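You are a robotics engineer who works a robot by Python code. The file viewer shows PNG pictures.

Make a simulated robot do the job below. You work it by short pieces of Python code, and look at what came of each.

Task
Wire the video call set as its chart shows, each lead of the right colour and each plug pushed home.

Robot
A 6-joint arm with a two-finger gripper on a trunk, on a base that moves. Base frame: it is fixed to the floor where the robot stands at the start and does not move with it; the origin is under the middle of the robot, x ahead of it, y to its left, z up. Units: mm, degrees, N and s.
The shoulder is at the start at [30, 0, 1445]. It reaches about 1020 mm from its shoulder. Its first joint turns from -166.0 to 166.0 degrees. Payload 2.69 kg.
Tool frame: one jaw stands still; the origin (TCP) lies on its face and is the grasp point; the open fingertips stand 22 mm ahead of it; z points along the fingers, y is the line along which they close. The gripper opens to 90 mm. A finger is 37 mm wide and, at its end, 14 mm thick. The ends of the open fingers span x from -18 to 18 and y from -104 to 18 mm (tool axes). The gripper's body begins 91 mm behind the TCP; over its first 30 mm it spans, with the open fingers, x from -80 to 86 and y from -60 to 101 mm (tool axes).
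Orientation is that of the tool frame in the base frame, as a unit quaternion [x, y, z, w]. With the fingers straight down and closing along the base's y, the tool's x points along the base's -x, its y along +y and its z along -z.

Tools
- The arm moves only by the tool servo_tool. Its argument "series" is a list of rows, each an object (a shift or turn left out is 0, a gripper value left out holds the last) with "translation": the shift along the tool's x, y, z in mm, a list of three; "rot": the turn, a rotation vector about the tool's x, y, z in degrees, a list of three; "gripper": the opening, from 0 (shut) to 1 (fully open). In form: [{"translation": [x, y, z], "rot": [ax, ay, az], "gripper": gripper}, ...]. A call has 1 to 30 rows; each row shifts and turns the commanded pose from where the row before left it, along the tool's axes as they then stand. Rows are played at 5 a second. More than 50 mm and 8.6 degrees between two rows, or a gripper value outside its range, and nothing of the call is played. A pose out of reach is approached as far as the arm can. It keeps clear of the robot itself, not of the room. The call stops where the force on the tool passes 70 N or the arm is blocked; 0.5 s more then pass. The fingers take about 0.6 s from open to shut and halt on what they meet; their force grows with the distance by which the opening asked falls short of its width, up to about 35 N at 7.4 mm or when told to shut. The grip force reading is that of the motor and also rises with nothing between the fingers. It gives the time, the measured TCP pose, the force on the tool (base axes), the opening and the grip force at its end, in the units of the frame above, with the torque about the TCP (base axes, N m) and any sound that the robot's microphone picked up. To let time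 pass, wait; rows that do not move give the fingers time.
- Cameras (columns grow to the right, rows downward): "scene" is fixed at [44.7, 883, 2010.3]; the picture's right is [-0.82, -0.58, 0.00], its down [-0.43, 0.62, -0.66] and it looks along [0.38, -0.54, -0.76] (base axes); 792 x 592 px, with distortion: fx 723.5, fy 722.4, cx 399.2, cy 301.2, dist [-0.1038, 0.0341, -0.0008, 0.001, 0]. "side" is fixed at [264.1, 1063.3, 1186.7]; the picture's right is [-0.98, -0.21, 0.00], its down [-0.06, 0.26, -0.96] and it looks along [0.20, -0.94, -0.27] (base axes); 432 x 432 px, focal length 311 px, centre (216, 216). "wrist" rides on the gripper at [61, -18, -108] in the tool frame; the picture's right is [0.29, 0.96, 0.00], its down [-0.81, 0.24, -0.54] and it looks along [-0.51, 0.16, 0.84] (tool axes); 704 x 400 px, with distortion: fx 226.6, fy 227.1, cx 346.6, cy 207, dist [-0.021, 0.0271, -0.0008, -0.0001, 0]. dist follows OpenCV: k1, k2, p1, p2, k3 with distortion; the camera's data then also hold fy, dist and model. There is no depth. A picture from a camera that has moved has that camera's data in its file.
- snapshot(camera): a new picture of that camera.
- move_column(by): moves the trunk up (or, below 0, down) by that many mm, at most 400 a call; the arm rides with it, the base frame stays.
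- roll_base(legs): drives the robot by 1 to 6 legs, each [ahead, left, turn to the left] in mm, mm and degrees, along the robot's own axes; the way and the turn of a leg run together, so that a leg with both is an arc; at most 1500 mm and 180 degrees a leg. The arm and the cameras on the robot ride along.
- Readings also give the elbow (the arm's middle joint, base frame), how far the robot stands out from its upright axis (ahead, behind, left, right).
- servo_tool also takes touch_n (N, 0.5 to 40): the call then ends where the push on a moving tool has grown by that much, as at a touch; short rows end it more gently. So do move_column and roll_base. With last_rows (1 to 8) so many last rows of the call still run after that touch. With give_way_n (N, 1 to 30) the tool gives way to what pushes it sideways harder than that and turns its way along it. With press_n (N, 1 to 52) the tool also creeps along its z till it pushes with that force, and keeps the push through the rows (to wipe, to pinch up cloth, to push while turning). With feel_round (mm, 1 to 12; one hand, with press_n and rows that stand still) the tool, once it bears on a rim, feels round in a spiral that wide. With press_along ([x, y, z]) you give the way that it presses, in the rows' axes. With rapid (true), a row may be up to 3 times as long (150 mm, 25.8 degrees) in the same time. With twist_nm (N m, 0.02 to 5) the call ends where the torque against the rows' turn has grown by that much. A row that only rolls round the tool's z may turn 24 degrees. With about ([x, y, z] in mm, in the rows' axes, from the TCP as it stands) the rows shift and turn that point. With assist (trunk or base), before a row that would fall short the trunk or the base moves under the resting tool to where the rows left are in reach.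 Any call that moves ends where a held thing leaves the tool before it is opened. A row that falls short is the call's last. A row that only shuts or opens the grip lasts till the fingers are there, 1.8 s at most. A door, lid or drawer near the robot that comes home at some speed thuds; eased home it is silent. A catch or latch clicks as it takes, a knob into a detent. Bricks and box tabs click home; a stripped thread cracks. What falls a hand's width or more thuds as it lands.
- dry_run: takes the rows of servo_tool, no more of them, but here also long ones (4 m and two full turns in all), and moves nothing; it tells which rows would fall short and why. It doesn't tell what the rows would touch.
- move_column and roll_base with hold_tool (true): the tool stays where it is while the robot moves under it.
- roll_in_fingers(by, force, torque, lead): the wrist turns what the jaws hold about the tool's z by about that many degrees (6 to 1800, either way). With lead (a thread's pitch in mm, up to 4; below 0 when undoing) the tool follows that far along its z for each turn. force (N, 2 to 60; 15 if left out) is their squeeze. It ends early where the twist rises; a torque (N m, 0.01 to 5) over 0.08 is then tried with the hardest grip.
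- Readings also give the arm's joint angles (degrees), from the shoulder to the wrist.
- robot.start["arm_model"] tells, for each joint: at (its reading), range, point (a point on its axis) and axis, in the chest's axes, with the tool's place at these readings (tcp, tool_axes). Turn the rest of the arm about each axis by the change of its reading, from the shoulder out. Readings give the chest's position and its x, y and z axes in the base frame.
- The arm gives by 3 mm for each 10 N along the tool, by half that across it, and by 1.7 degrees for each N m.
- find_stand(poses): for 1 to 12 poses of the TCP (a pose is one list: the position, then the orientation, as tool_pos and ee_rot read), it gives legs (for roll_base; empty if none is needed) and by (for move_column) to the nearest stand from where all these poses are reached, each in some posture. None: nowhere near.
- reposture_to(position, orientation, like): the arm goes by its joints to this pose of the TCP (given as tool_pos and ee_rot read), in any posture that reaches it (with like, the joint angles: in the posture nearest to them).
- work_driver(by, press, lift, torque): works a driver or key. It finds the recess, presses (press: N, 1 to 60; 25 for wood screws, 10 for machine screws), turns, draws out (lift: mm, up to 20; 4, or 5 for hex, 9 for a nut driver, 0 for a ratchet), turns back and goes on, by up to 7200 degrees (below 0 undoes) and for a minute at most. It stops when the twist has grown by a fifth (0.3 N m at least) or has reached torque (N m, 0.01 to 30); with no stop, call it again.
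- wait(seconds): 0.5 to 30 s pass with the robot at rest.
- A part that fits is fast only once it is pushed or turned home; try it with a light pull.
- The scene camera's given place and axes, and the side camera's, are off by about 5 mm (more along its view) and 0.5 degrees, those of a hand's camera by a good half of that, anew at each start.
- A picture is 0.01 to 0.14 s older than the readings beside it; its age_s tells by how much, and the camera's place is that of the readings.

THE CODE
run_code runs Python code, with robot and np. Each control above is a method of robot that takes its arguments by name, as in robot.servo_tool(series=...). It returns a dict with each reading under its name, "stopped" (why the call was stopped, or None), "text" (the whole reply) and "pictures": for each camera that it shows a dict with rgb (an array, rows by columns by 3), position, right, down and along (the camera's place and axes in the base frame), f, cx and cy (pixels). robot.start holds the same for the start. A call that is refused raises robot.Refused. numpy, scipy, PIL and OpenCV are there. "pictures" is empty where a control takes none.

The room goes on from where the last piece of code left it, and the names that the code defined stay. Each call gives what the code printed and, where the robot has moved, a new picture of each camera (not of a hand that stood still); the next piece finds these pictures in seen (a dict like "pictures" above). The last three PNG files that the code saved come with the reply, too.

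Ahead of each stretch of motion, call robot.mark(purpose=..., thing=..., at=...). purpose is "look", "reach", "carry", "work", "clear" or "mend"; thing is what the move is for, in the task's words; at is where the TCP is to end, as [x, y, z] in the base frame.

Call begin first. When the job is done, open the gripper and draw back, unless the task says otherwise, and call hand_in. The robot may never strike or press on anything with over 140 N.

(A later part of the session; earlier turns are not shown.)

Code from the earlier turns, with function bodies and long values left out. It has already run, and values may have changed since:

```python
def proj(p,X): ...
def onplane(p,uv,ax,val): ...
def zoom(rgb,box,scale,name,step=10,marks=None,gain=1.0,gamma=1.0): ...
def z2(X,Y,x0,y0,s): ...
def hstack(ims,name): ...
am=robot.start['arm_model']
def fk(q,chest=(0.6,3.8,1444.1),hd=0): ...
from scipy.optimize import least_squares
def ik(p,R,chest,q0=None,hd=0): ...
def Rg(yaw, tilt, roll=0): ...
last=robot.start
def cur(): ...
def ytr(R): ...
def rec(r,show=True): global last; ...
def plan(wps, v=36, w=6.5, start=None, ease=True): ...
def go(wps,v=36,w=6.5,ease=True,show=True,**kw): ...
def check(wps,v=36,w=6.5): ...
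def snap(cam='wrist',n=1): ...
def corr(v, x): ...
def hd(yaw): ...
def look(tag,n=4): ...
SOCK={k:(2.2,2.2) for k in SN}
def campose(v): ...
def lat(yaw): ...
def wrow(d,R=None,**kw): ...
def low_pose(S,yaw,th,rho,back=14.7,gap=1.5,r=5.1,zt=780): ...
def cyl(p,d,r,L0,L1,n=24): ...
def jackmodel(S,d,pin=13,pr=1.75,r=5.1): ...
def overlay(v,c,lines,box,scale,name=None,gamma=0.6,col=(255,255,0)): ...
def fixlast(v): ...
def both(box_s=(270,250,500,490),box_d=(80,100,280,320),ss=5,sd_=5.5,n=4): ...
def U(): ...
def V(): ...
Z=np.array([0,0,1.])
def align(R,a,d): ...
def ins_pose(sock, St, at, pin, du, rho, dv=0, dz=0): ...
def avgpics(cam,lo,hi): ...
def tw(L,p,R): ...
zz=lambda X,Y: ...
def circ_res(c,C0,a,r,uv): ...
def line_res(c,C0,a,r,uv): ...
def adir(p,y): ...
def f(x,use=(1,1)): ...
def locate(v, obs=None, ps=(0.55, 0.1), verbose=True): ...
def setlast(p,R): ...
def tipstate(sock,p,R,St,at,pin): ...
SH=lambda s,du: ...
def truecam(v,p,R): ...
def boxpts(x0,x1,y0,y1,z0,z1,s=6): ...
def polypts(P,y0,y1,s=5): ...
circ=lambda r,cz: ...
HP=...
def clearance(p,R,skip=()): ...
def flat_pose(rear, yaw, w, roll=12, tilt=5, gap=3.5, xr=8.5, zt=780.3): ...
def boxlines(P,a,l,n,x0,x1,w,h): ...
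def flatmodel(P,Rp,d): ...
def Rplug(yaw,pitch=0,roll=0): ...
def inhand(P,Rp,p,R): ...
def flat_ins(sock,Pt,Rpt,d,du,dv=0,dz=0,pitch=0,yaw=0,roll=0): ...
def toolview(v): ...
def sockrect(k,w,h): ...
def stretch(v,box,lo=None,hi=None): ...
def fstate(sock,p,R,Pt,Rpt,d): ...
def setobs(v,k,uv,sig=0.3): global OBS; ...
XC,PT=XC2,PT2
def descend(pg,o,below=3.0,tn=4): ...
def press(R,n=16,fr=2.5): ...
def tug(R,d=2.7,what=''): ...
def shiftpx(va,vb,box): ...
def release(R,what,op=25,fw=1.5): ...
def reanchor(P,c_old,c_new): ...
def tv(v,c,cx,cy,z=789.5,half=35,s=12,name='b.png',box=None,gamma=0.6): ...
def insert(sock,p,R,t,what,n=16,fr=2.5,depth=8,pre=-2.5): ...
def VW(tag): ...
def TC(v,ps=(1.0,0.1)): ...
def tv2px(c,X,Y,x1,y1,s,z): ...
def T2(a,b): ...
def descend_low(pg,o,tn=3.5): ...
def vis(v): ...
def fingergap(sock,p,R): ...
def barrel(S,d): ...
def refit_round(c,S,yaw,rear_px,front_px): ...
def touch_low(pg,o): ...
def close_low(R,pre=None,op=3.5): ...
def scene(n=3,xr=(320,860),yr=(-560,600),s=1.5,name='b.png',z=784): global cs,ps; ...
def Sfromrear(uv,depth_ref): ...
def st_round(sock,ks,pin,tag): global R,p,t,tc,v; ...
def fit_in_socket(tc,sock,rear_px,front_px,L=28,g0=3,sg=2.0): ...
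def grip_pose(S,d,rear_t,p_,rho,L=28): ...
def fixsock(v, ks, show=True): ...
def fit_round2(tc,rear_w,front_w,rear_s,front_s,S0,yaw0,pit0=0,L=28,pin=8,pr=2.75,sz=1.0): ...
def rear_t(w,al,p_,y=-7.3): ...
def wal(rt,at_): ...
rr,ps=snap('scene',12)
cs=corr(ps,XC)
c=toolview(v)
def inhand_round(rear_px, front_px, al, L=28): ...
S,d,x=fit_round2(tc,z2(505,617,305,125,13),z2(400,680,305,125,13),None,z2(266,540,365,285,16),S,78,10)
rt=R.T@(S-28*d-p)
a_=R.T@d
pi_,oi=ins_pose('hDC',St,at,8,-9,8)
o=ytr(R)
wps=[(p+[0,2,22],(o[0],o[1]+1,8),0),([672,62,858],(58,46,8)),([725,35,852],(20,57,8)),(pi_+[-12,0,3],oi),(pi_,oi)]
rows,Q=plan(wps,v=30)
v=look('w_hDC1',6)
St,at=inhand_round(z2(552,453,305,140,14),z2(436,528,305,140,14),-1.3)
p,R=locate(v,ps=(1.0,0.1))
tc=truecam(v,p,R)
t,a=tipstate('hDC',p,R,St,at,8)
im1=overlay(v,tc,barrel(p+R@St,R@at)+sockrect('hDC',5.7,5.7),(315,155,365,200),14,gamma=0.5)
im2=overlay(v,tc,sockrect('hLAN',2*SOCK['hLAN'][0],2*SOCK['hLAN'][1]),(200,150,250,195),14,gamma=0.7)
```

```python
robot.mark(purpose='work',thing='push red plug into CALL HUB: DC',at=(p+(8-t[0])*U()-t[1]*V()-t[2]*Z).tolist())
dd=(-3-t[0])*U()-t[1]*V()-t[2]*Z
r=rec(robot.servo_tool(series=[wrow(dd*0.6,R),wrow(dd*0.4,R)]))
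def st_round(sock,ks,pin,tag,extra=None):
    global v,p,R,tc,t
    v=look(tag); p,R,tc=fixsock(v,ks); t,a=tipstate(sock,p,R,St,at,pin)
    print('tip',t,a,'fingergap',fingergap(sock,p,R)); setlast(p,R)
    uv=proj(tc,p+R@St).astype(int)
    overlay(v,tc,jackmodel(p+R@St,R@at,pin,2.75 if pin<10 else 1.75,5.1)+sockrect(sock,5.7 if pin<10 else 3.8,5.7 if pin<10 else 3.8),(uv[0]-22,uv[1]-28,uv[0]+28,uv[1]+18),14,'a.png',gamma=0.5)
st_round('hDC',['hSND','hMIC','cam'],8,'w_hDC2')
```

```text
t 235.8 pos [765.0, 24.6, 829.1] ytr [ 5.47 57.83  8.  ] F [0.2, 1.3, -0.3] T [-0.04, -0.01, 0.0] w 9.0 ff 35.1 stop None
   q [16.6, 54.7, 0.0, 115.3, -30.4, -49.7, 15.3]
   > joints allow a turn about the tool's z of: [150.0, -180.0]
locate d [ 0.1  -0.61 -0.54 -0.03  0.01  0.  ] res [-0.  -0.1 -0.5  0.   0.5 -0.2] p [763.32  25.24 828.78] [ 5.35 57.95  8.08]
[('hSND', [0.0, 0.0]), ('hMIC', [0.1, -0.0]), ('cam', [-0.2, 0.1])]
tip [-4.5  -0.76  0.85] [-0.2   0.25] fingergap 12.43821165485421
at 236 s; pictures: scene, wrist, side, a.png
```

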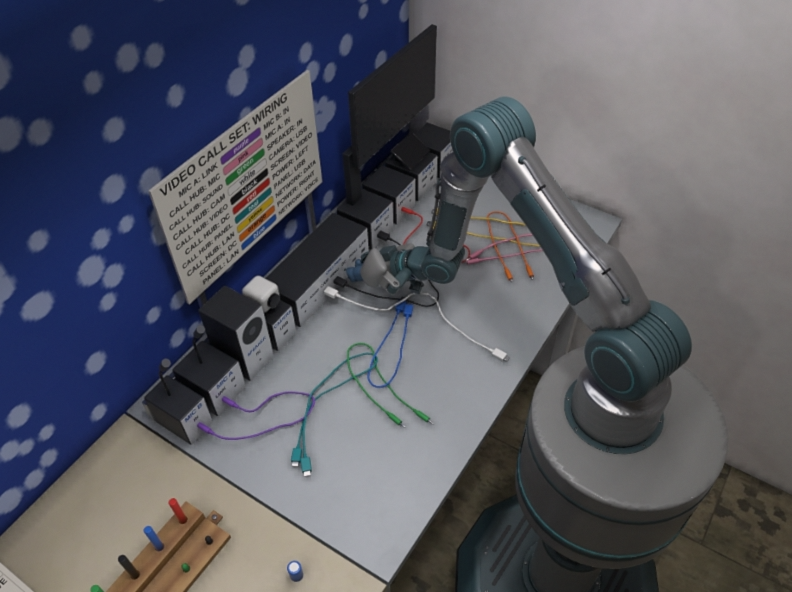

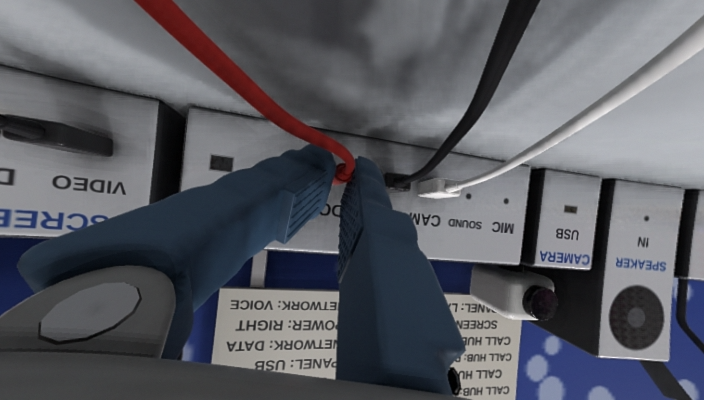

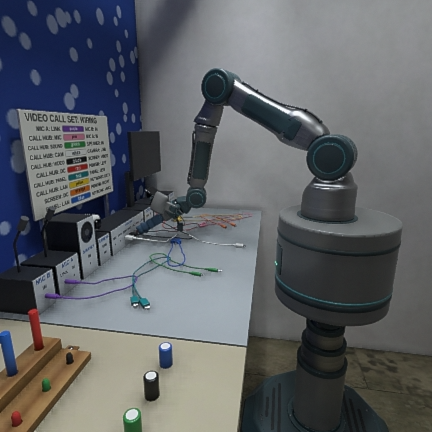

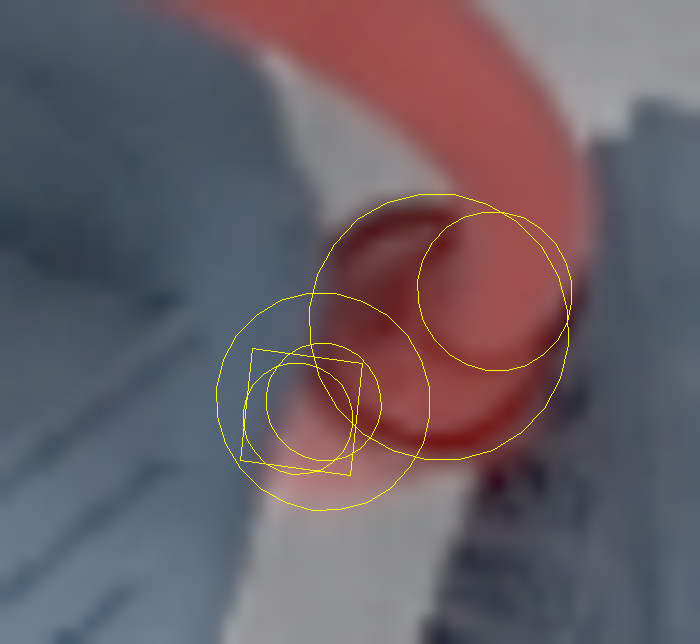

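```python
p,R,tc=fixsock(v,['hSND','hMIC','cam','hLAN']); t,a=tipstate('hDC',p,R,St,at,8); print(t); setlast(p,R)
tot=(8-t[0])+3.8
rows=[wrow(1.5*U()-t[1]*V()-t[2]*Z,R)]+[wrow((tot-1.5)/8*U()+(0.12*Z if i>=3 else 0),R) for i in range(8)]
r=rec(robot.servo_tool(series=rows,touch_n=14))
st_round('hDC',['hSND','hMIC','cam','hLAN'],8,'w_hDC3')
```

```text
locate d [ 0.04 -0.64 -0.89  0.08  0.03 -0.01] res [-0.1  0.6 -0.5  0.3  0.5 -0.4  0.1 -0.6] p [763.27  25.19 828.46] [ 5.34 57.94  8.19]
[('hSND', [0.0, -0.1]), ('hMIC', [0.2, -0.1]), ('cam', [-0.2, 0.1]), ('hLAN', [-0.0, 0.2])]
[-4.56 -0.79  0.51]
t 237.9 pos [774.9, 27.8, 828.6] ytr [ 5.23 57.31  8.13] F [-13.5, -1.3, 0.1] T [-0.02, 0.17, -0.05] w 9.0 ff 34.7 stop None
   q [15.9, 55.1, 0.0, 113.2, -30.5, -47.5, 16.5]
   > joints allow a turn about the tool's z of: [150.0, -190.0]
   > heard: snap
locate d [ 1.21  0.24  1.06  0.12 -0.03 -0.  ] res [-0.2  0.2 -0.4  0.3  0.3  0.2  0.2 -0.3] p [775.02  27.01 828.36] [ 5.23 57.35  8.19]
[('hSND', [0.0, -0.1]), ('hMIC', [0.1, -0.1]), ('cam', [-0.1, -0.1]), ('hLAN', [-0.1, 0.1])]
tip [7.12 0.5  0.06] [-0.25 -0.34] fingergap 0.6542973032361503
at 238 s; pictures: scene, wrist, side, a.png
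```

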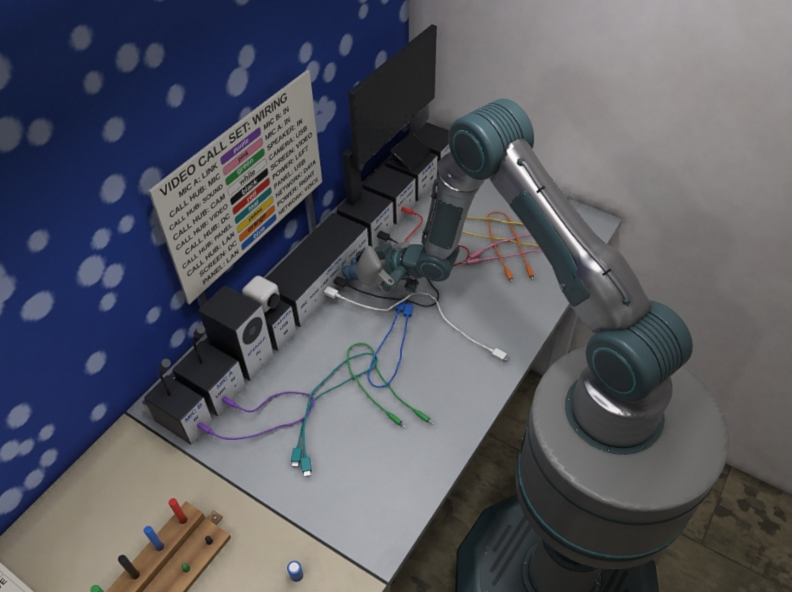

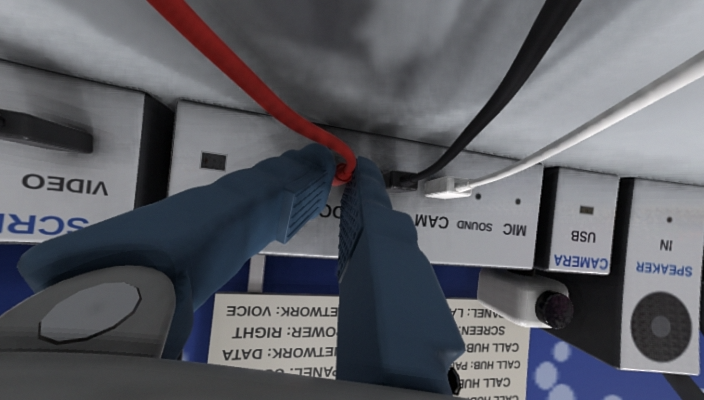

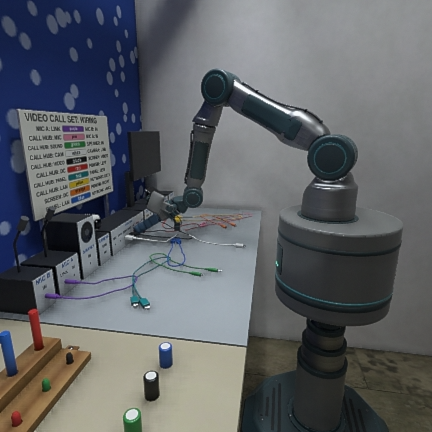

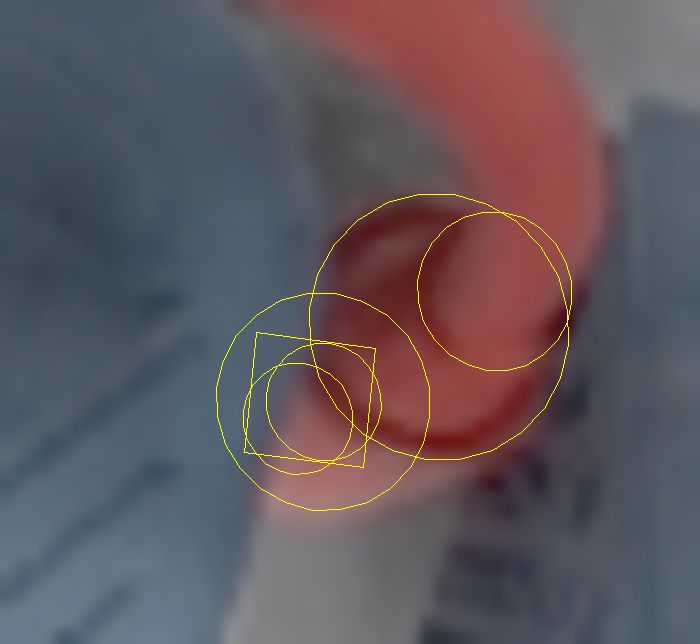

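```python
def tugcheck(dist,what,ks,tag):
    global v,p,R,tc
    p_home=p.copy(); r=tug(R,dist,what)
    v=look(tag); p,R,tc=fixsock(v,ks,False); setlast(p,R); print('hand moved by',round((p-p_home)@U(),2),'force',r['mean force'])
tugcheck(6.3,'red plug in CALL HUB: DC',['hSND','hMIC','cam','hLAN'],'w_hDC4')
scene(8); zoom(ps['rgb'],(270,290,520,500),5,'a.png',gamma=0.8)
```

```text
t 239.0 pos [774.8, 27.7, 828.4] ytr [ 5.43 57.84  8.15] F [-2.0, -1.7, -1.7] T [0.01, 0.06, 0.0] w 9.0 ff 35.4 stop None
   q [16.1, 55.2, 0.0, 113.6, -30.4, -48.3, 16.1]
   > mean force: [-2.09, -1.2, -1.56]
   > joints allow a turn about the tool's z of: [150.0, -180.0]
hand moved by -0.13 force [-2.09, -1.2, -1.56]
at 239 s; pictures: scene, wrist, side, b.png, a.png
```

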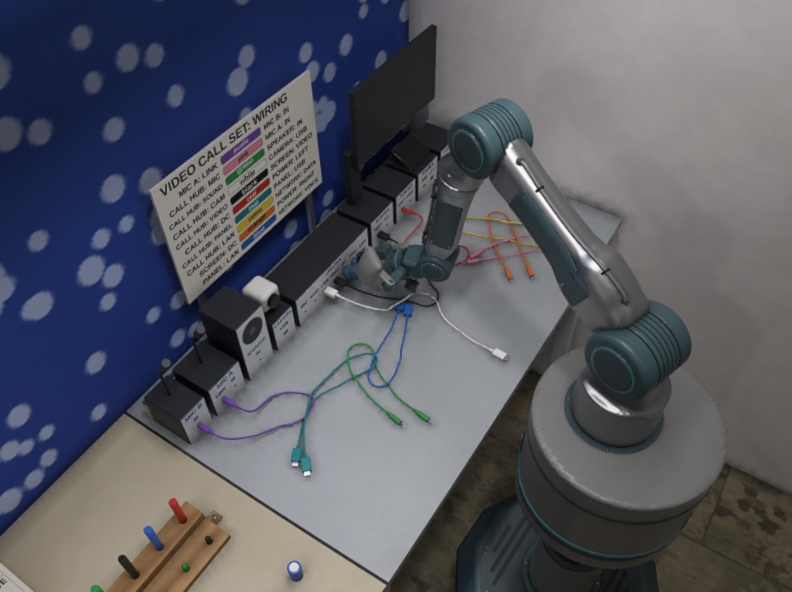

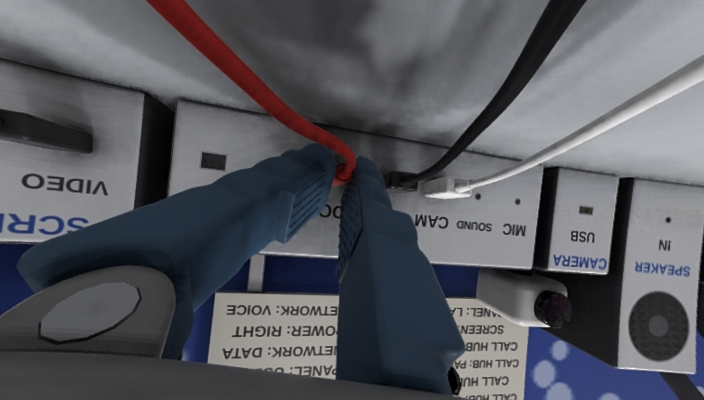

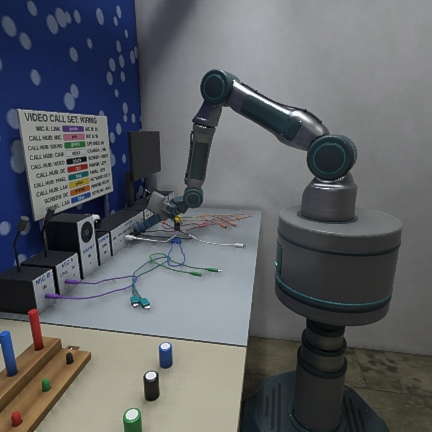

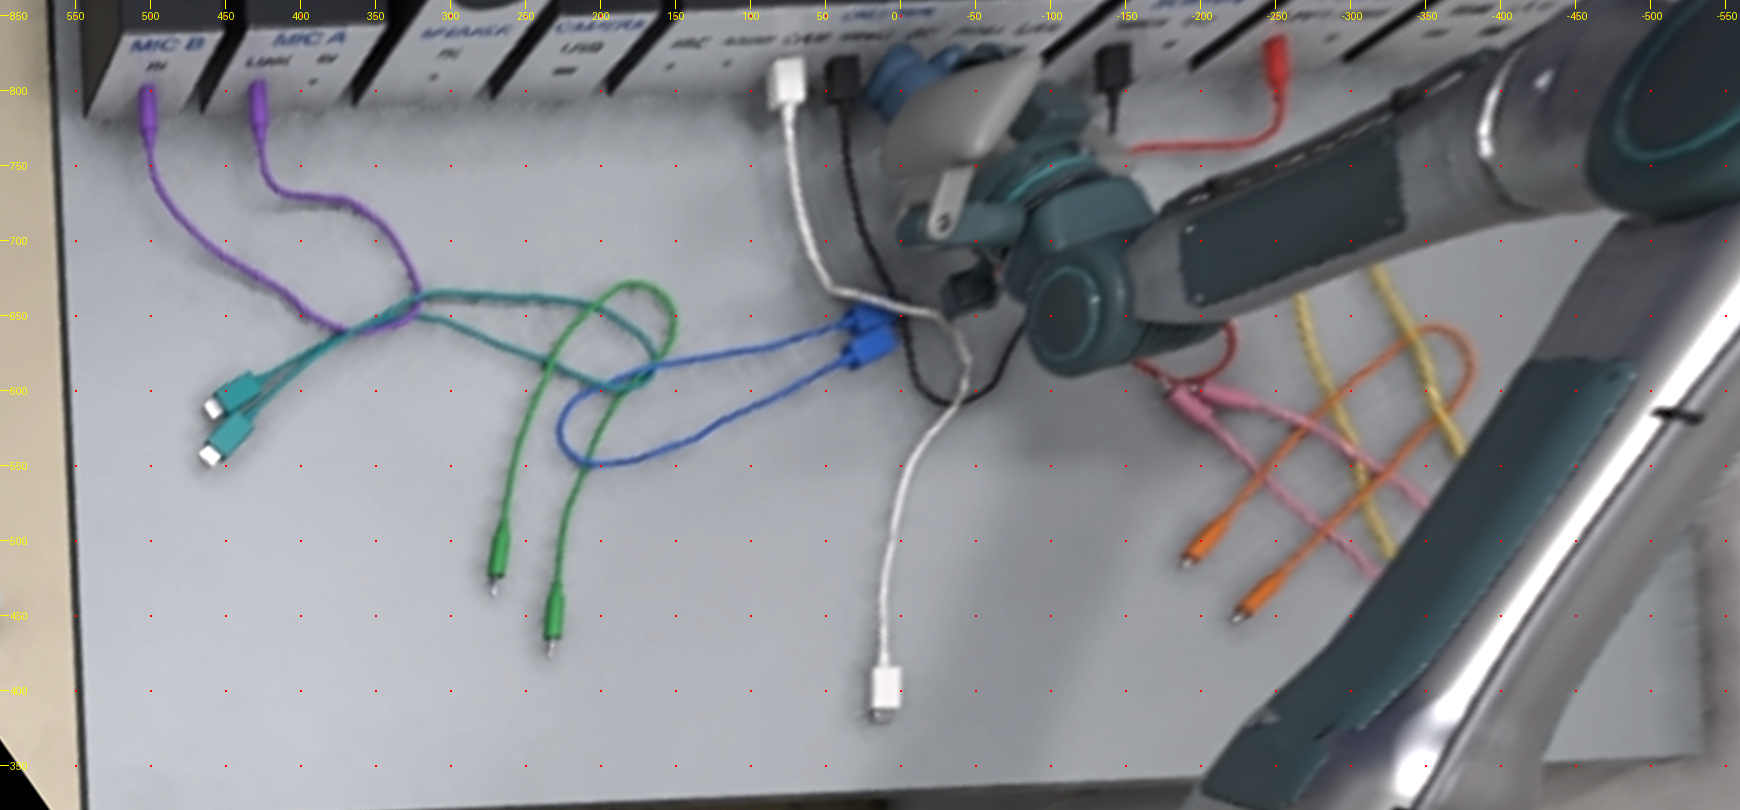

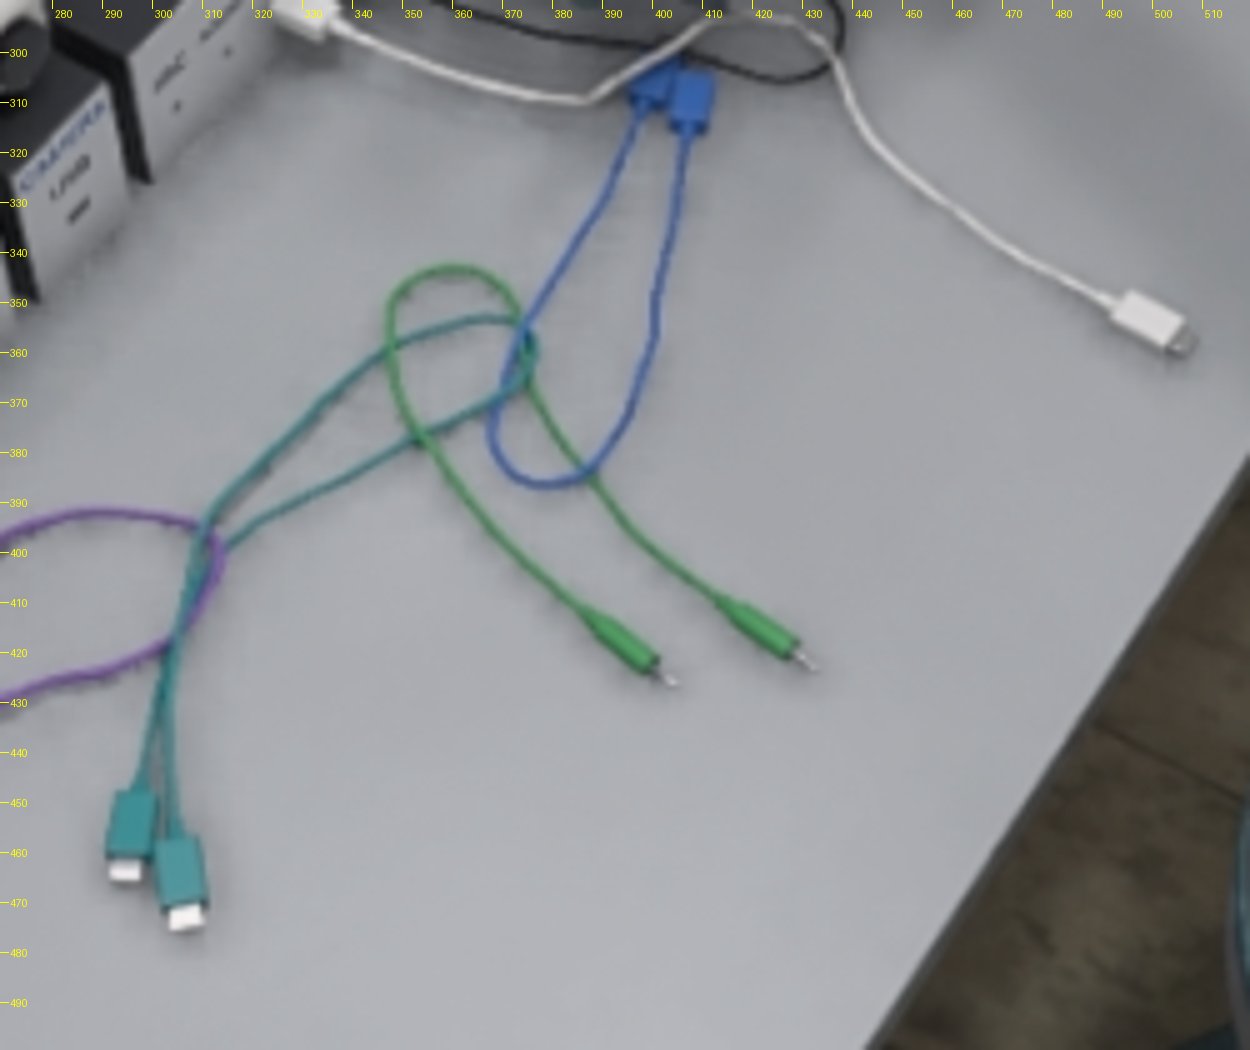

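```python
G1=onplane(cs,np.array(z2(655,668,270,290,5)),2,785.4); G1r=onplane(cs,np.array(z2(598,622,270,290,5)),2,785.4)
G2=onplane(cs,np.array(z2(795,652,270,290,5)),2,785.4); G2r=onplane(cs,np.array(z2(733,610,270,290,5)),2,785.4)
yw=lambda a,b: np.degrees(np.arctan2(*(a-b)[1::-1]))
print(G1,G1r,yw(G1,G1r),G2,G2r,yw(G2,G2r))
print(last['chest position'],last['joint angles'],last['trunk travel left (down, up)'])
rg=np.array(am['range']); print(rg)
def margin(q): 
    idx=[0,1,3,4,5,6]; return np.min(np.minimum(q-rg[:,0],rg[:,1]-q)[idx])
def iks(p_,R_,ch,hd_=0):
    az=np.degrees(np.arctan2(p_[1]-ch[1],p_[0]-ch[0]))-hd_; out=[]
    for j5 in (-150,-80,0,80,150):
        for j6 in (-70,70):
            for j7 in (-120,0,120):
                q,e=ik(p_,R_,ch,[-az,55,0,95,j5,j6,j7],hd_)
                if e<0.5 and not any(np.abs(q-o_).max()<2 for o_ in out): out.append(q)
    return out
pg,Rl=low_pose(G1,174,58.5,12); print(pg,clearance(pg,Rl))
at0=adir(58,-4); St0=np.array([16.3,-6.3,7.3])+28*at0
pi_,oi=ins_pose('spk',St0,at0,13,-5,8); print(pi_,oi)
for ch in ([97,119,1116],[97,0,1116],[97,-100,1116],[97,-100,1250],[50,0,1116]):
    print(ch,[q.round().tolist() for q in iks(pg,Rl,ch)],'| spk',[q.round().tolist() for q in iks(pi_,Rg(*oi),ch)])
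```

```text
[474.32 270.12 785.4 ] [505.05 265.64 785.4 ] 171.71649014396615 [433.21 232.57 785.4 ] [464.24 230.39 785.4 ] 175.9762702478614
[97.3, 118.2, 1116.3] [16.1, 55.2, 0.0, 113.6, -30.4, -48.3, 16.1] [-185.0, 355.0]
[[-164.  164.]
 [ -84.  118.]
 [   0.    0.]
 [   2.  147.]
 [-164.  164.]
 [-115.  115.]
 [-172.  172.]]
[497.76 265.51 806.67] [(np.float64(8.9), 'cam', 'table'), (np.float64(13.3), 'finger', 'table'), (np.float64(34.6), 'wrist', 'speaker')]
[745.94 327.29 832.99] [ 6.49 58.56  7.98]
[97, 119, 1116] [[-15.0, 67.0, 0.0, 86.0, 12.0, 86.0, -160.0]] | spk [[-22.0, 55.0, 0.0, 116.0, 12.0, -50.0, 7.0]]
[97, 0, 1116] [[-25.0, 70.0, 0.0, 76.0, -159.0, -91.0, 27.0], [-25.0, 70.0, 0.0, 76.0, 21.0, 91.0, -153.0]] | spk [[-35.0, 57.0, 0.0, 105.0, 30.0, -43.0, -0.0]]
[97, -100, 1116] [[-33.0, 76.0, 0.0, 61.0, -153.0, -97.0, 35.0], [-33.0, 76.0, 0.0, 61.0, 27.0, 97.0, -145.0]] | spk [[-43.0, 61.0, 0.0, 93.0, 46.0, -38.0, -12.0], [-43.0, 61.0, 0.0, 93.0, -134.0, 38.0, 168.0]]
[97, -100, 1250] [[-33.0, 96.0, 0.0, 41.0, -153.0, -98.0, 35.0], [-33.0, 96.0, 0.0, 41.0, 27.0, 98.0, -144.0]] | spk [[-43.0, 79.0, 0.0, 81.0, 42.0, -42.0, -7.0]]
[50, 0, 1116] [[-24.0, 75.0, 0.0, 63.0, -161.0, -98.0, 29.0], [-24.0, 75.0, 0.0, 63.0, 19.0, 98.0, -151.0]] | spk [[-32.0, 60.0, 0.0, 98.0, 29.0, -38.0, -3.0]]
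at 239 s; pictures: none, as the robot has not moved
```

```python
tugcheck(2.9,'red plug in CALL HUB: DC',['hSND','hMIC','cam','hLAN'],'w_hDC5')
def checkq(wps,ch,q,start,v_=36,w_=6.5,hd_=0):
    rows,Q=plan(wps,v_,w_,start=start)
    for k,x in enumerate(Q):
        q,e=ik(x[:3],Rg(*x[3:]),ch,q,hd_); print(k,x.round(),q.round(),round(e,1),clearance(x[:3],Rg(*x[3:]))[0])
    return q
wps=[(p+[-6,1,24],(6,58,8)),([715,70,890],(30,58,9)),([620,190,890],(90,58.5,10))]
q1=checkq(wps,last['chest position'],np.array(last['joint angles']),(p,R))
S=G1.copy(); yaw=172
pg,Rl=low_pose(S,yaw,58.5,12,back=15,gap=2.8,zt=780.3)
wps2=[([540,255,865],(145,58.5,11)),(pg+[0,0,15],(yaw,58.5,12))]
q2=checkq(wps2,[97,-100,1116],q1,(np.array(wps[-1][0]),Rg(*wps[-1][1])))
```

```text
t 240.1 pos [774.7, 27.6, 829.0] ytr [ 5.38 57.99  8.05] F [6.3, -0.5, -2.9] T [0.03, -0.02, 0.01] w 9.0 ff 34.7 stop None
   q [16.2, 55.1, 0.0, 113.9, -30.3, -49.0, 15.8]
   > mean force: [6.69, -0.7, -2.94]
   > joints allow a turn about the tool's z of: [150.0, -180.0]
hand moved by -0.11 force [6.69, -0.7, -2.94]
0 [771.  27. 845.   6.  58.   8.] [ 16.  53.   0. 116. -31. -48.  16.] 0.0 (np.float64(43.2), 'finger', 'boxes')
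1 [755.  35. 870.  10.  58.   8.] [ 17.  49.   0. 119. -37. -48.  18.] 0.0 (np.float64(58.7), 'finger', 'boxes')
2 [742.  45. 880.  16.  58.   8.] [ 19.  47.   0. 120. -47. -49.  21.] 0.0 (np.float64(68.3), 'finger', 'boxes')
3 [730.  56. 887.  22.  58.   9.] [ 20.  47.   0. 120. -55. -50.  23.] 0.0 (np.float64(74.7), 'finger', 'boxes')
4 [718.  67. 890.  28.  58.   9.] [ 21.  46.   0. 119. -64. -51.  26.] 0.0 (np.float64(79.3), 'finger', 'boxes')
5 [706.  78. 890.  35.  58.   9.] [ 22.  47.   0. 119. -71. -52.  27.] 0.0 (np.float64(82.6), 'finger', 'boxes')
6 [695.  90. 890.  41.  58.   9.] [ 22.  47.   0. 118. -78. -54.  29.] 0.0 (np.float64(85.9), 'finger', 'boxes')
7 [684. 102. 890.  47.  58.   9.] [ 22.  47.   0. 117. -85. -56.  30.] 0.0 (np.float64(89.3), 'finger', 'boxes')
8 [673. 114. 890.  53.  58.  10.] [ 22.  48.   0. 115. -91. -57.  31.] 0.0 (np.float64(92.7), 'finger', 'boxes')
9 [663. 126. 890.  59.  58.  10.] [ 21.  48.   0. 114. -97. -59.  32.] 0.0 (np.float64(94.4), 'cam', 'table')
10 [653. 138. 890.  65.  58.  10.] [  20.   49.    0.  112. -102.  -61.   33.] 0.0 (np.float64(94.2), 'cam', 'table')
11 [644. 150. 890.  71.  58.  10.] [  19.   49.    0.  111. -108.  -63.   34.] 0.0 (np.float64(94.0), 'cam', 'table')
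12 [636. 163. 890.  77.  58.  10.] [  18.   50.    0.  109. -112.  -65.   35.] 0.0 (np.float64(93.7), 'cam', 'table')
13 [628. 176. 890.  84.  58.  10.] [  16.   51.    0.  107. -116.  -67.   35.] 0.0 (np.float64(93.5), 'cam', 'table')
14 [622. 186. 890.  88.  58.  10.] [  15.   51.    0.  105. -119.  -69.   36.] 0.0 (np.float64(93.4), 'cam', 'table')
15 [620. 190. 890.  90.  58.  10.] [  14.   51.    0.  105. -121.  -69.   36.] 0.0 (np.float64(93.3), 'cam', 'table')
0 [616. 195. 890.  93.  58.  10.] [ -11.   52.    0.  104. -102.  -61.   39.] 0.0 (np.float64(93.2), 'cam', 'table')
1 [607. 205. 889.  99.  58.  10.] [ -12.   53.    0.  101. -108.  -64.   41.] 0.0 (np.float64(92.4), 'cam', 'table')
2 [599. 215. 888. 105.  58.  10.] [ -13.   54.    0.   98. -112.  -67.   42.] 0.0 (np.float64(90.9), 'cam', 'table')
3 [590. 223. 886. 111.  58.  10.] [ -15.   56.    0.   95. -117.  -69.   43.] 0.0 (np.float64(88.7), 'cam', 'table')
4 [581. 231. 883. 117.  58.  10.] [ -16.   57.    0.   91. -121.  -72.   44.] 0.0 (np.float64(85.9), 'cam', 'table')
5 [572. 238. 880. 123.  58.  10.] [ -18.   59.    0.   88. -125.  -75.   44.] 0.0 (np.float64(82.6), 'cam', 'table')
6 [563. 244. 876. 129.  58.  11.] [ -19.   60.    0.   85. -128.  -78.   44.] 0.0 (np.float64(78.9), 'cam', 'table')
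7 [554. 249. 872. 135.  58.  11.] [ -21.   62.    0.   81. -132.  -81.   44.] 0.0 (np.float64(74.8), 'cam', 'table')
8 [545. 253. 868. 141.  58.  11.] [ -23.   64.    0.   78. -135.  -84.   43.] 0.0 (np.float64(68.5), 'wrist', 'cube')
9 [536. 256. 863. 148.  58.  11.] [ -25.   65.    0.   75. -139.  -87.   42.] 0.0 (np.float64(49.7), 'wrist', 'cube')
10 [527. 259. 855. 154.  58.  11.] [ -26.   67.    0.   72. -142.  -90.   41.] 0.0 (np.float64(35.6), 'wrist', 'lens')
11 [517. 261. 846. 160.  58.  11.] [ -28.   69.    0.   69. -145.  -92.   39.] 0.0 (np.float64(35.3), 'wrist', 'lens')
12 [508. 263. 834. 166.  58.  12.] [ -30.   71.    0.   67. -148.  -94.   38.] 0.0 (np.float64(21.1), 'wrist', 'speaker')
13 [501. 263. 826. 170.  58.  12.] [ -32.   73.    0.   65. -151.  -96.   36.] 0.0 (np.float64(27.8), 'cam', 'table')
14 [498. 263. 822. 172.  58.  12.] [ -32.   74.    0.   64. -152.  -96.   36.] 0.0 (np.float64(24.2), 'cam', 'table')
at 240 s; pictures: scene, wrist, side
```

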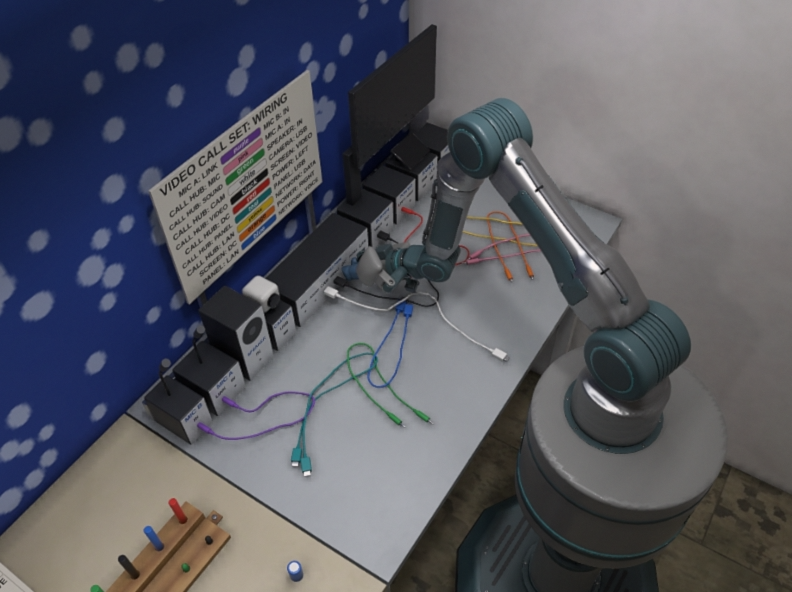

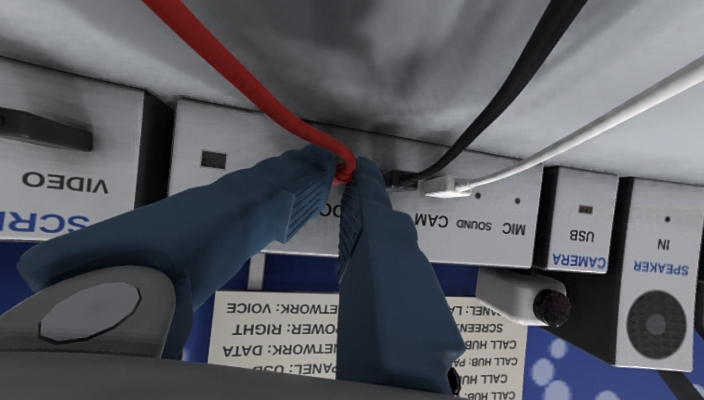

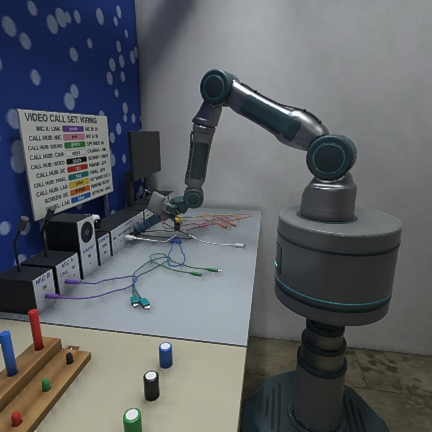

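```python
for k,h in HP.items(): print(k,h.shape,h.min(0).round(),h.max(0).round())
print({k:(v_ if k not in ('point','axis') else np.round(v_,1).tolist()) for k,v_ in am.items()})
q=np.array(last['joint angles']); a,b,J=fk(q,last['chest position'],0); print(a,J)
p,R=cur()
print([ (R.T@(np.array(j[0] if isinstance(j,(list,tuple)) else j)-p)).round() for j in J])
rr,pp=snap('side',8); pp['tag']='side'; cd=corr(pp,XC)
W=HP['wrist']@R.T+p
zoom(pp['rgb'],(130,140,240,250),9,'a.png',marks=proj(cd,W),gamma=0.7)
zoom(ps['rgb'],(330,190,490,320),7,'b.png',marks=proj(cs,W),gamma=0.7)
```

```text
finger (532, 3) [-18. -64. -91.] [ 18.  22. -30.]
body (1004, 3) [ -31.  -60. -160.] [ 31.  31. -91.]
motor (146, 3) [ -47.  -25. -126.] [-24.  13. -87.]
grey (560, 3) [ -81.   58. -168.] [ -3. 101. -86.]
cam (196, 3) [  55.  -33. -135.] [  86.   -4. -100.]
flange (968, 3) [ -37.  -47. -200.] [  37.  105. -150.]
wrist (1024, 3) [ -48.  -58. -286.] [  48.   58. -190.]
{'at': [-83.37, 42.44, 0.0, 119.57, 0.03, 17.89, 83.34], 'range': [[-164.0, 164.0], [-84.0, 118.0], [0.0, 0.0], [2.0, 147.0], [-164.0, 164.0], [-115.0, 115.0], [-172.0, 172.0]], 'point': [[29.1, -3.5, -172.4], [29.0, -4.0, 0.7], [38.4, 77.4, 90.7], [63.7, 296.1, 274.2], [72.4, 370.5, 172.7], [81.7, 449.3, -69.3], [81.7, 449.6, -139.3]], 'axis': [[0.0, 0.0, -1.0], [-1.0, 0.1, -0.0], [0.0, 0.0, 0.0], [-1.0, 0.1, -0.0], [0.0, 0.3, -1.0], [-1.0, 0.1, -0.0], [0.0, 0.0, -1.0]], 'slides': [False, False, False, False, False, False, False], 'tcp': [81.8, 450.4, -307.3], 'tool_axes': [[-1.0, 0.0, -0.0008], [0.0, 1.0, 0.0045], [0.0008, 0.0045, -1.0]]}
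[775.4   21.09 832.01] [[ 128.28  114.63  942.99]
 [ 128.24  114.62 1116.09]
 [ 224.15   86.78 1185.67]
 [ 469.41   15.58 1315.75]
 [ 528.65   -1.64 1205.72]
 [ 575.35  -15.25  955.73]
 [ 634.18   -4.54  919.33]]
[array([ 257.,  164., -588.]), array([ 112.,  189., -678.]), array([  -0.,  162., -639.]), array([-246.,   87., -512.]), array([-187.,   48., -408.]), array([  -3.,   -5., -240.]), array([  -3.,   -5., -170.])]
at 240 s; pictures: a.png, b.png
```

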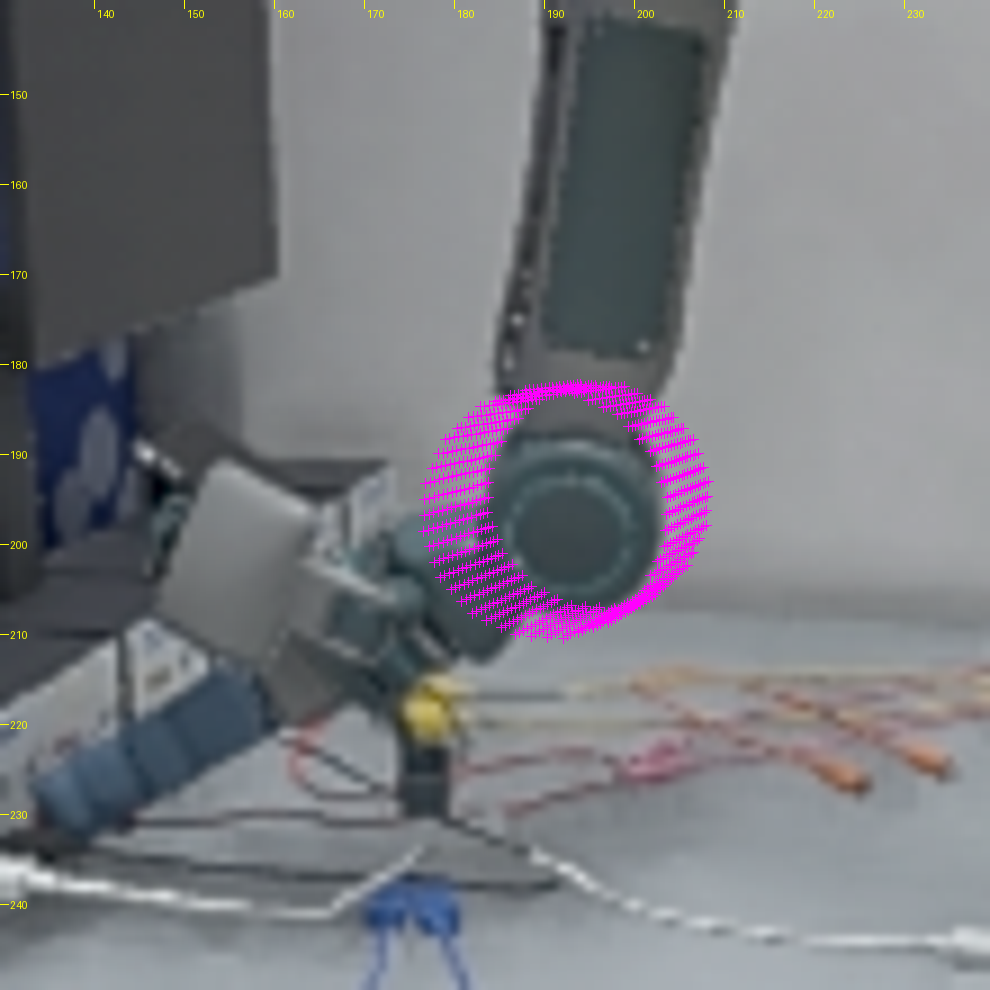

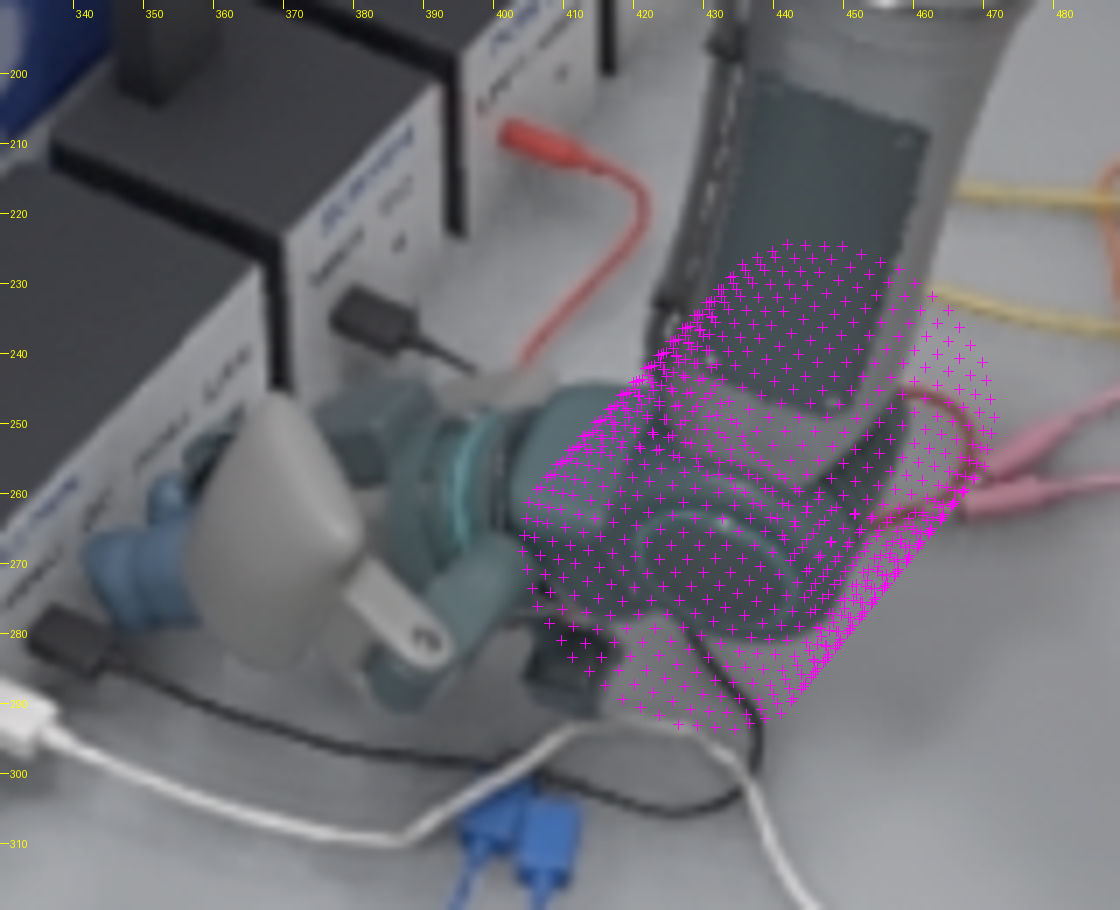

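```python
release(R,'red plug in CALL HUB: DC',op=16,fw=3.0)
p,R=cur()
wps=[(p+[-6,1.5,24],(6,58,8)),([715,70,890],(30,58,9)),([620,190,890],(90,58.5,10))]
robot.mark(purpose='reach',thing='green lead, first plug',at=pg.tolist())
r=go(wps,v=38,w=7.5)
r=rec(robot.roll_base(legs=[[0,-222,0]],hold_tool=True)); print(r['robot x, y, heading'],r['chest position'])
scene(6)
```

```text
t 240.8 pos [775.9, 27.0, 830.0] ytr [ 5.44 58.09  8.14] F [0.6, 0.8, 0.3] T [0.0, -0.08, 0.04] w 16.0 ff 0.0 stop None
   q [16.1, 55.1, 0.0, 113.6, -30.4, -48.7, 16.0]
   > joints allow a turn about the tool's z of: [150.0, -180.0]
t 244.0 pos [618.6, 191.5, 888.8] ytr [90.11 58.24  9.88] F [1.5, 0.8, -0.8] T [-0.02, -0.01, -0.01] w 16.0 ff 0.0 stop None
   q [14.3, 51.1, 0.0, 104.8, -121.0, -69.3, 35.5]
   > joints allow a turn about the tool's z of: [130.0, -200.0]
   rows 14 err [-1.4  1.5 -1.2] [ 0.11 -0.26 -0.12]
t 249.0 pos [618.8, 195.0, 888.5] ytr [89.86 58.25  9.92] F [-0.8, -0.2, -0.3] T [0.02, -0.02, 0.01] w 16.0 ff 0.1 stop None
   q [-10.0, 50.6, 0.0, 106.5, -99.6, -59.9, 38.1]
[98.1, -97.1, -0.2] [98.0, -97.8, 1116.8]
at 249 s; pictures: scene, wrist, side, b.png
```

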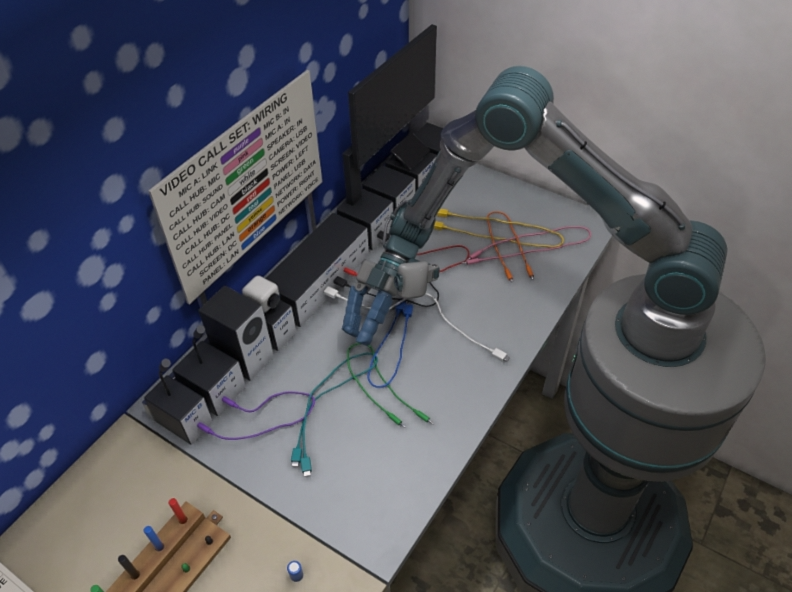

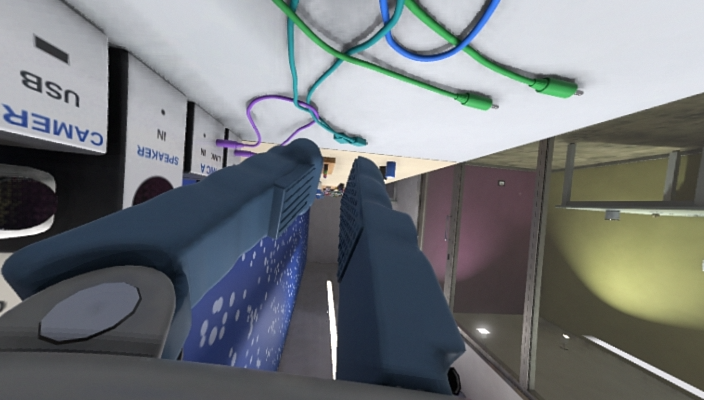

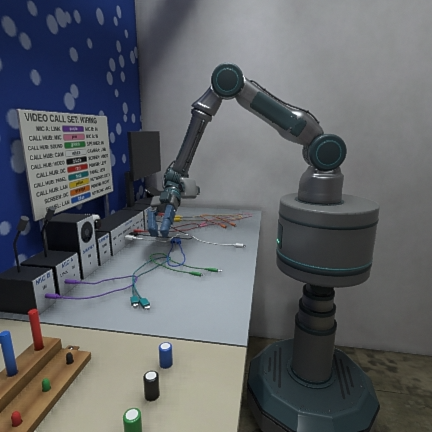

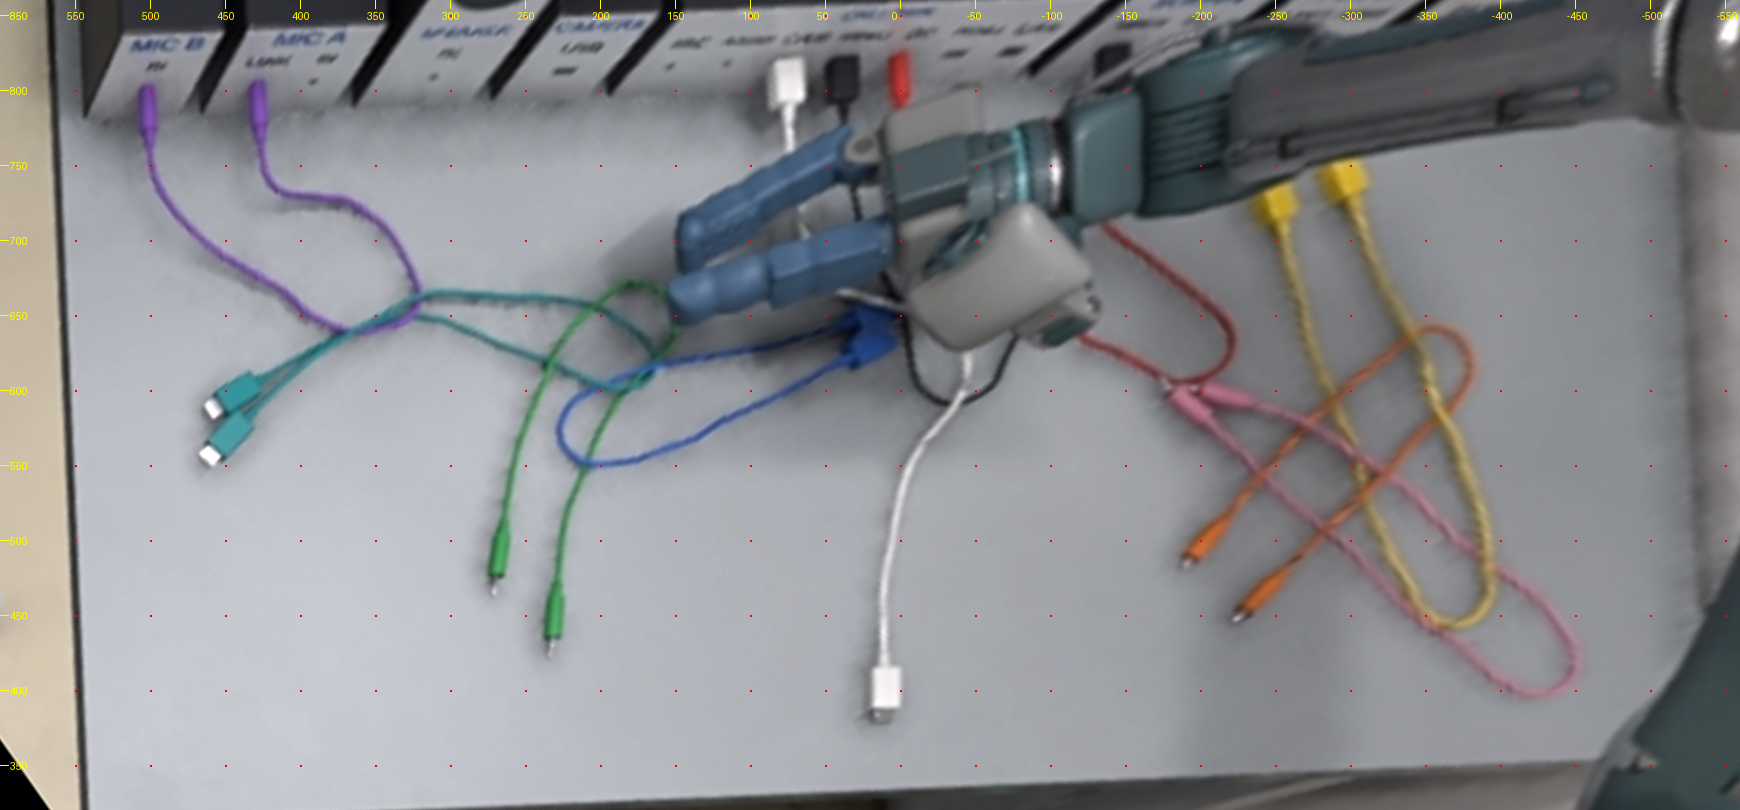

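```python
v=look('w_G1a',6); print(vis(v)); p,R,tc=fixsock(v,['cam','spk','micA']); print(cur()[0]); setlast(p,R)
overlay(v,tc,jackmodel(G1,hd(172))+jackmodel(G2,hd(176)),(440,65,600,125),11,'a.png',gamma=0.7)
overlay(v,tc,[],(230,0,440,160),7,'b.png',gamma=0.7)
```

```text
{'micB': [236, 153], 'link': [218, 143], 'micA': [206, 136], 'spk': [164, 113], 'cam': [54, 52]}
locate d [-0.83  0.15  0.44  0.02 -0.    0.08] res [-0.2  0.2 -0.1 -0.1  0.7  0.1] p [617.4  193.87 887.88] [89.81 58.23  9.94]
[('cam', [0.1, -0.1]), ('spk', [0.0, 0.0]), ('micA', [-0.2, -0.0])]
[618.8 195.  888.5]
at 249 s; pictures: a.png, b.png
```

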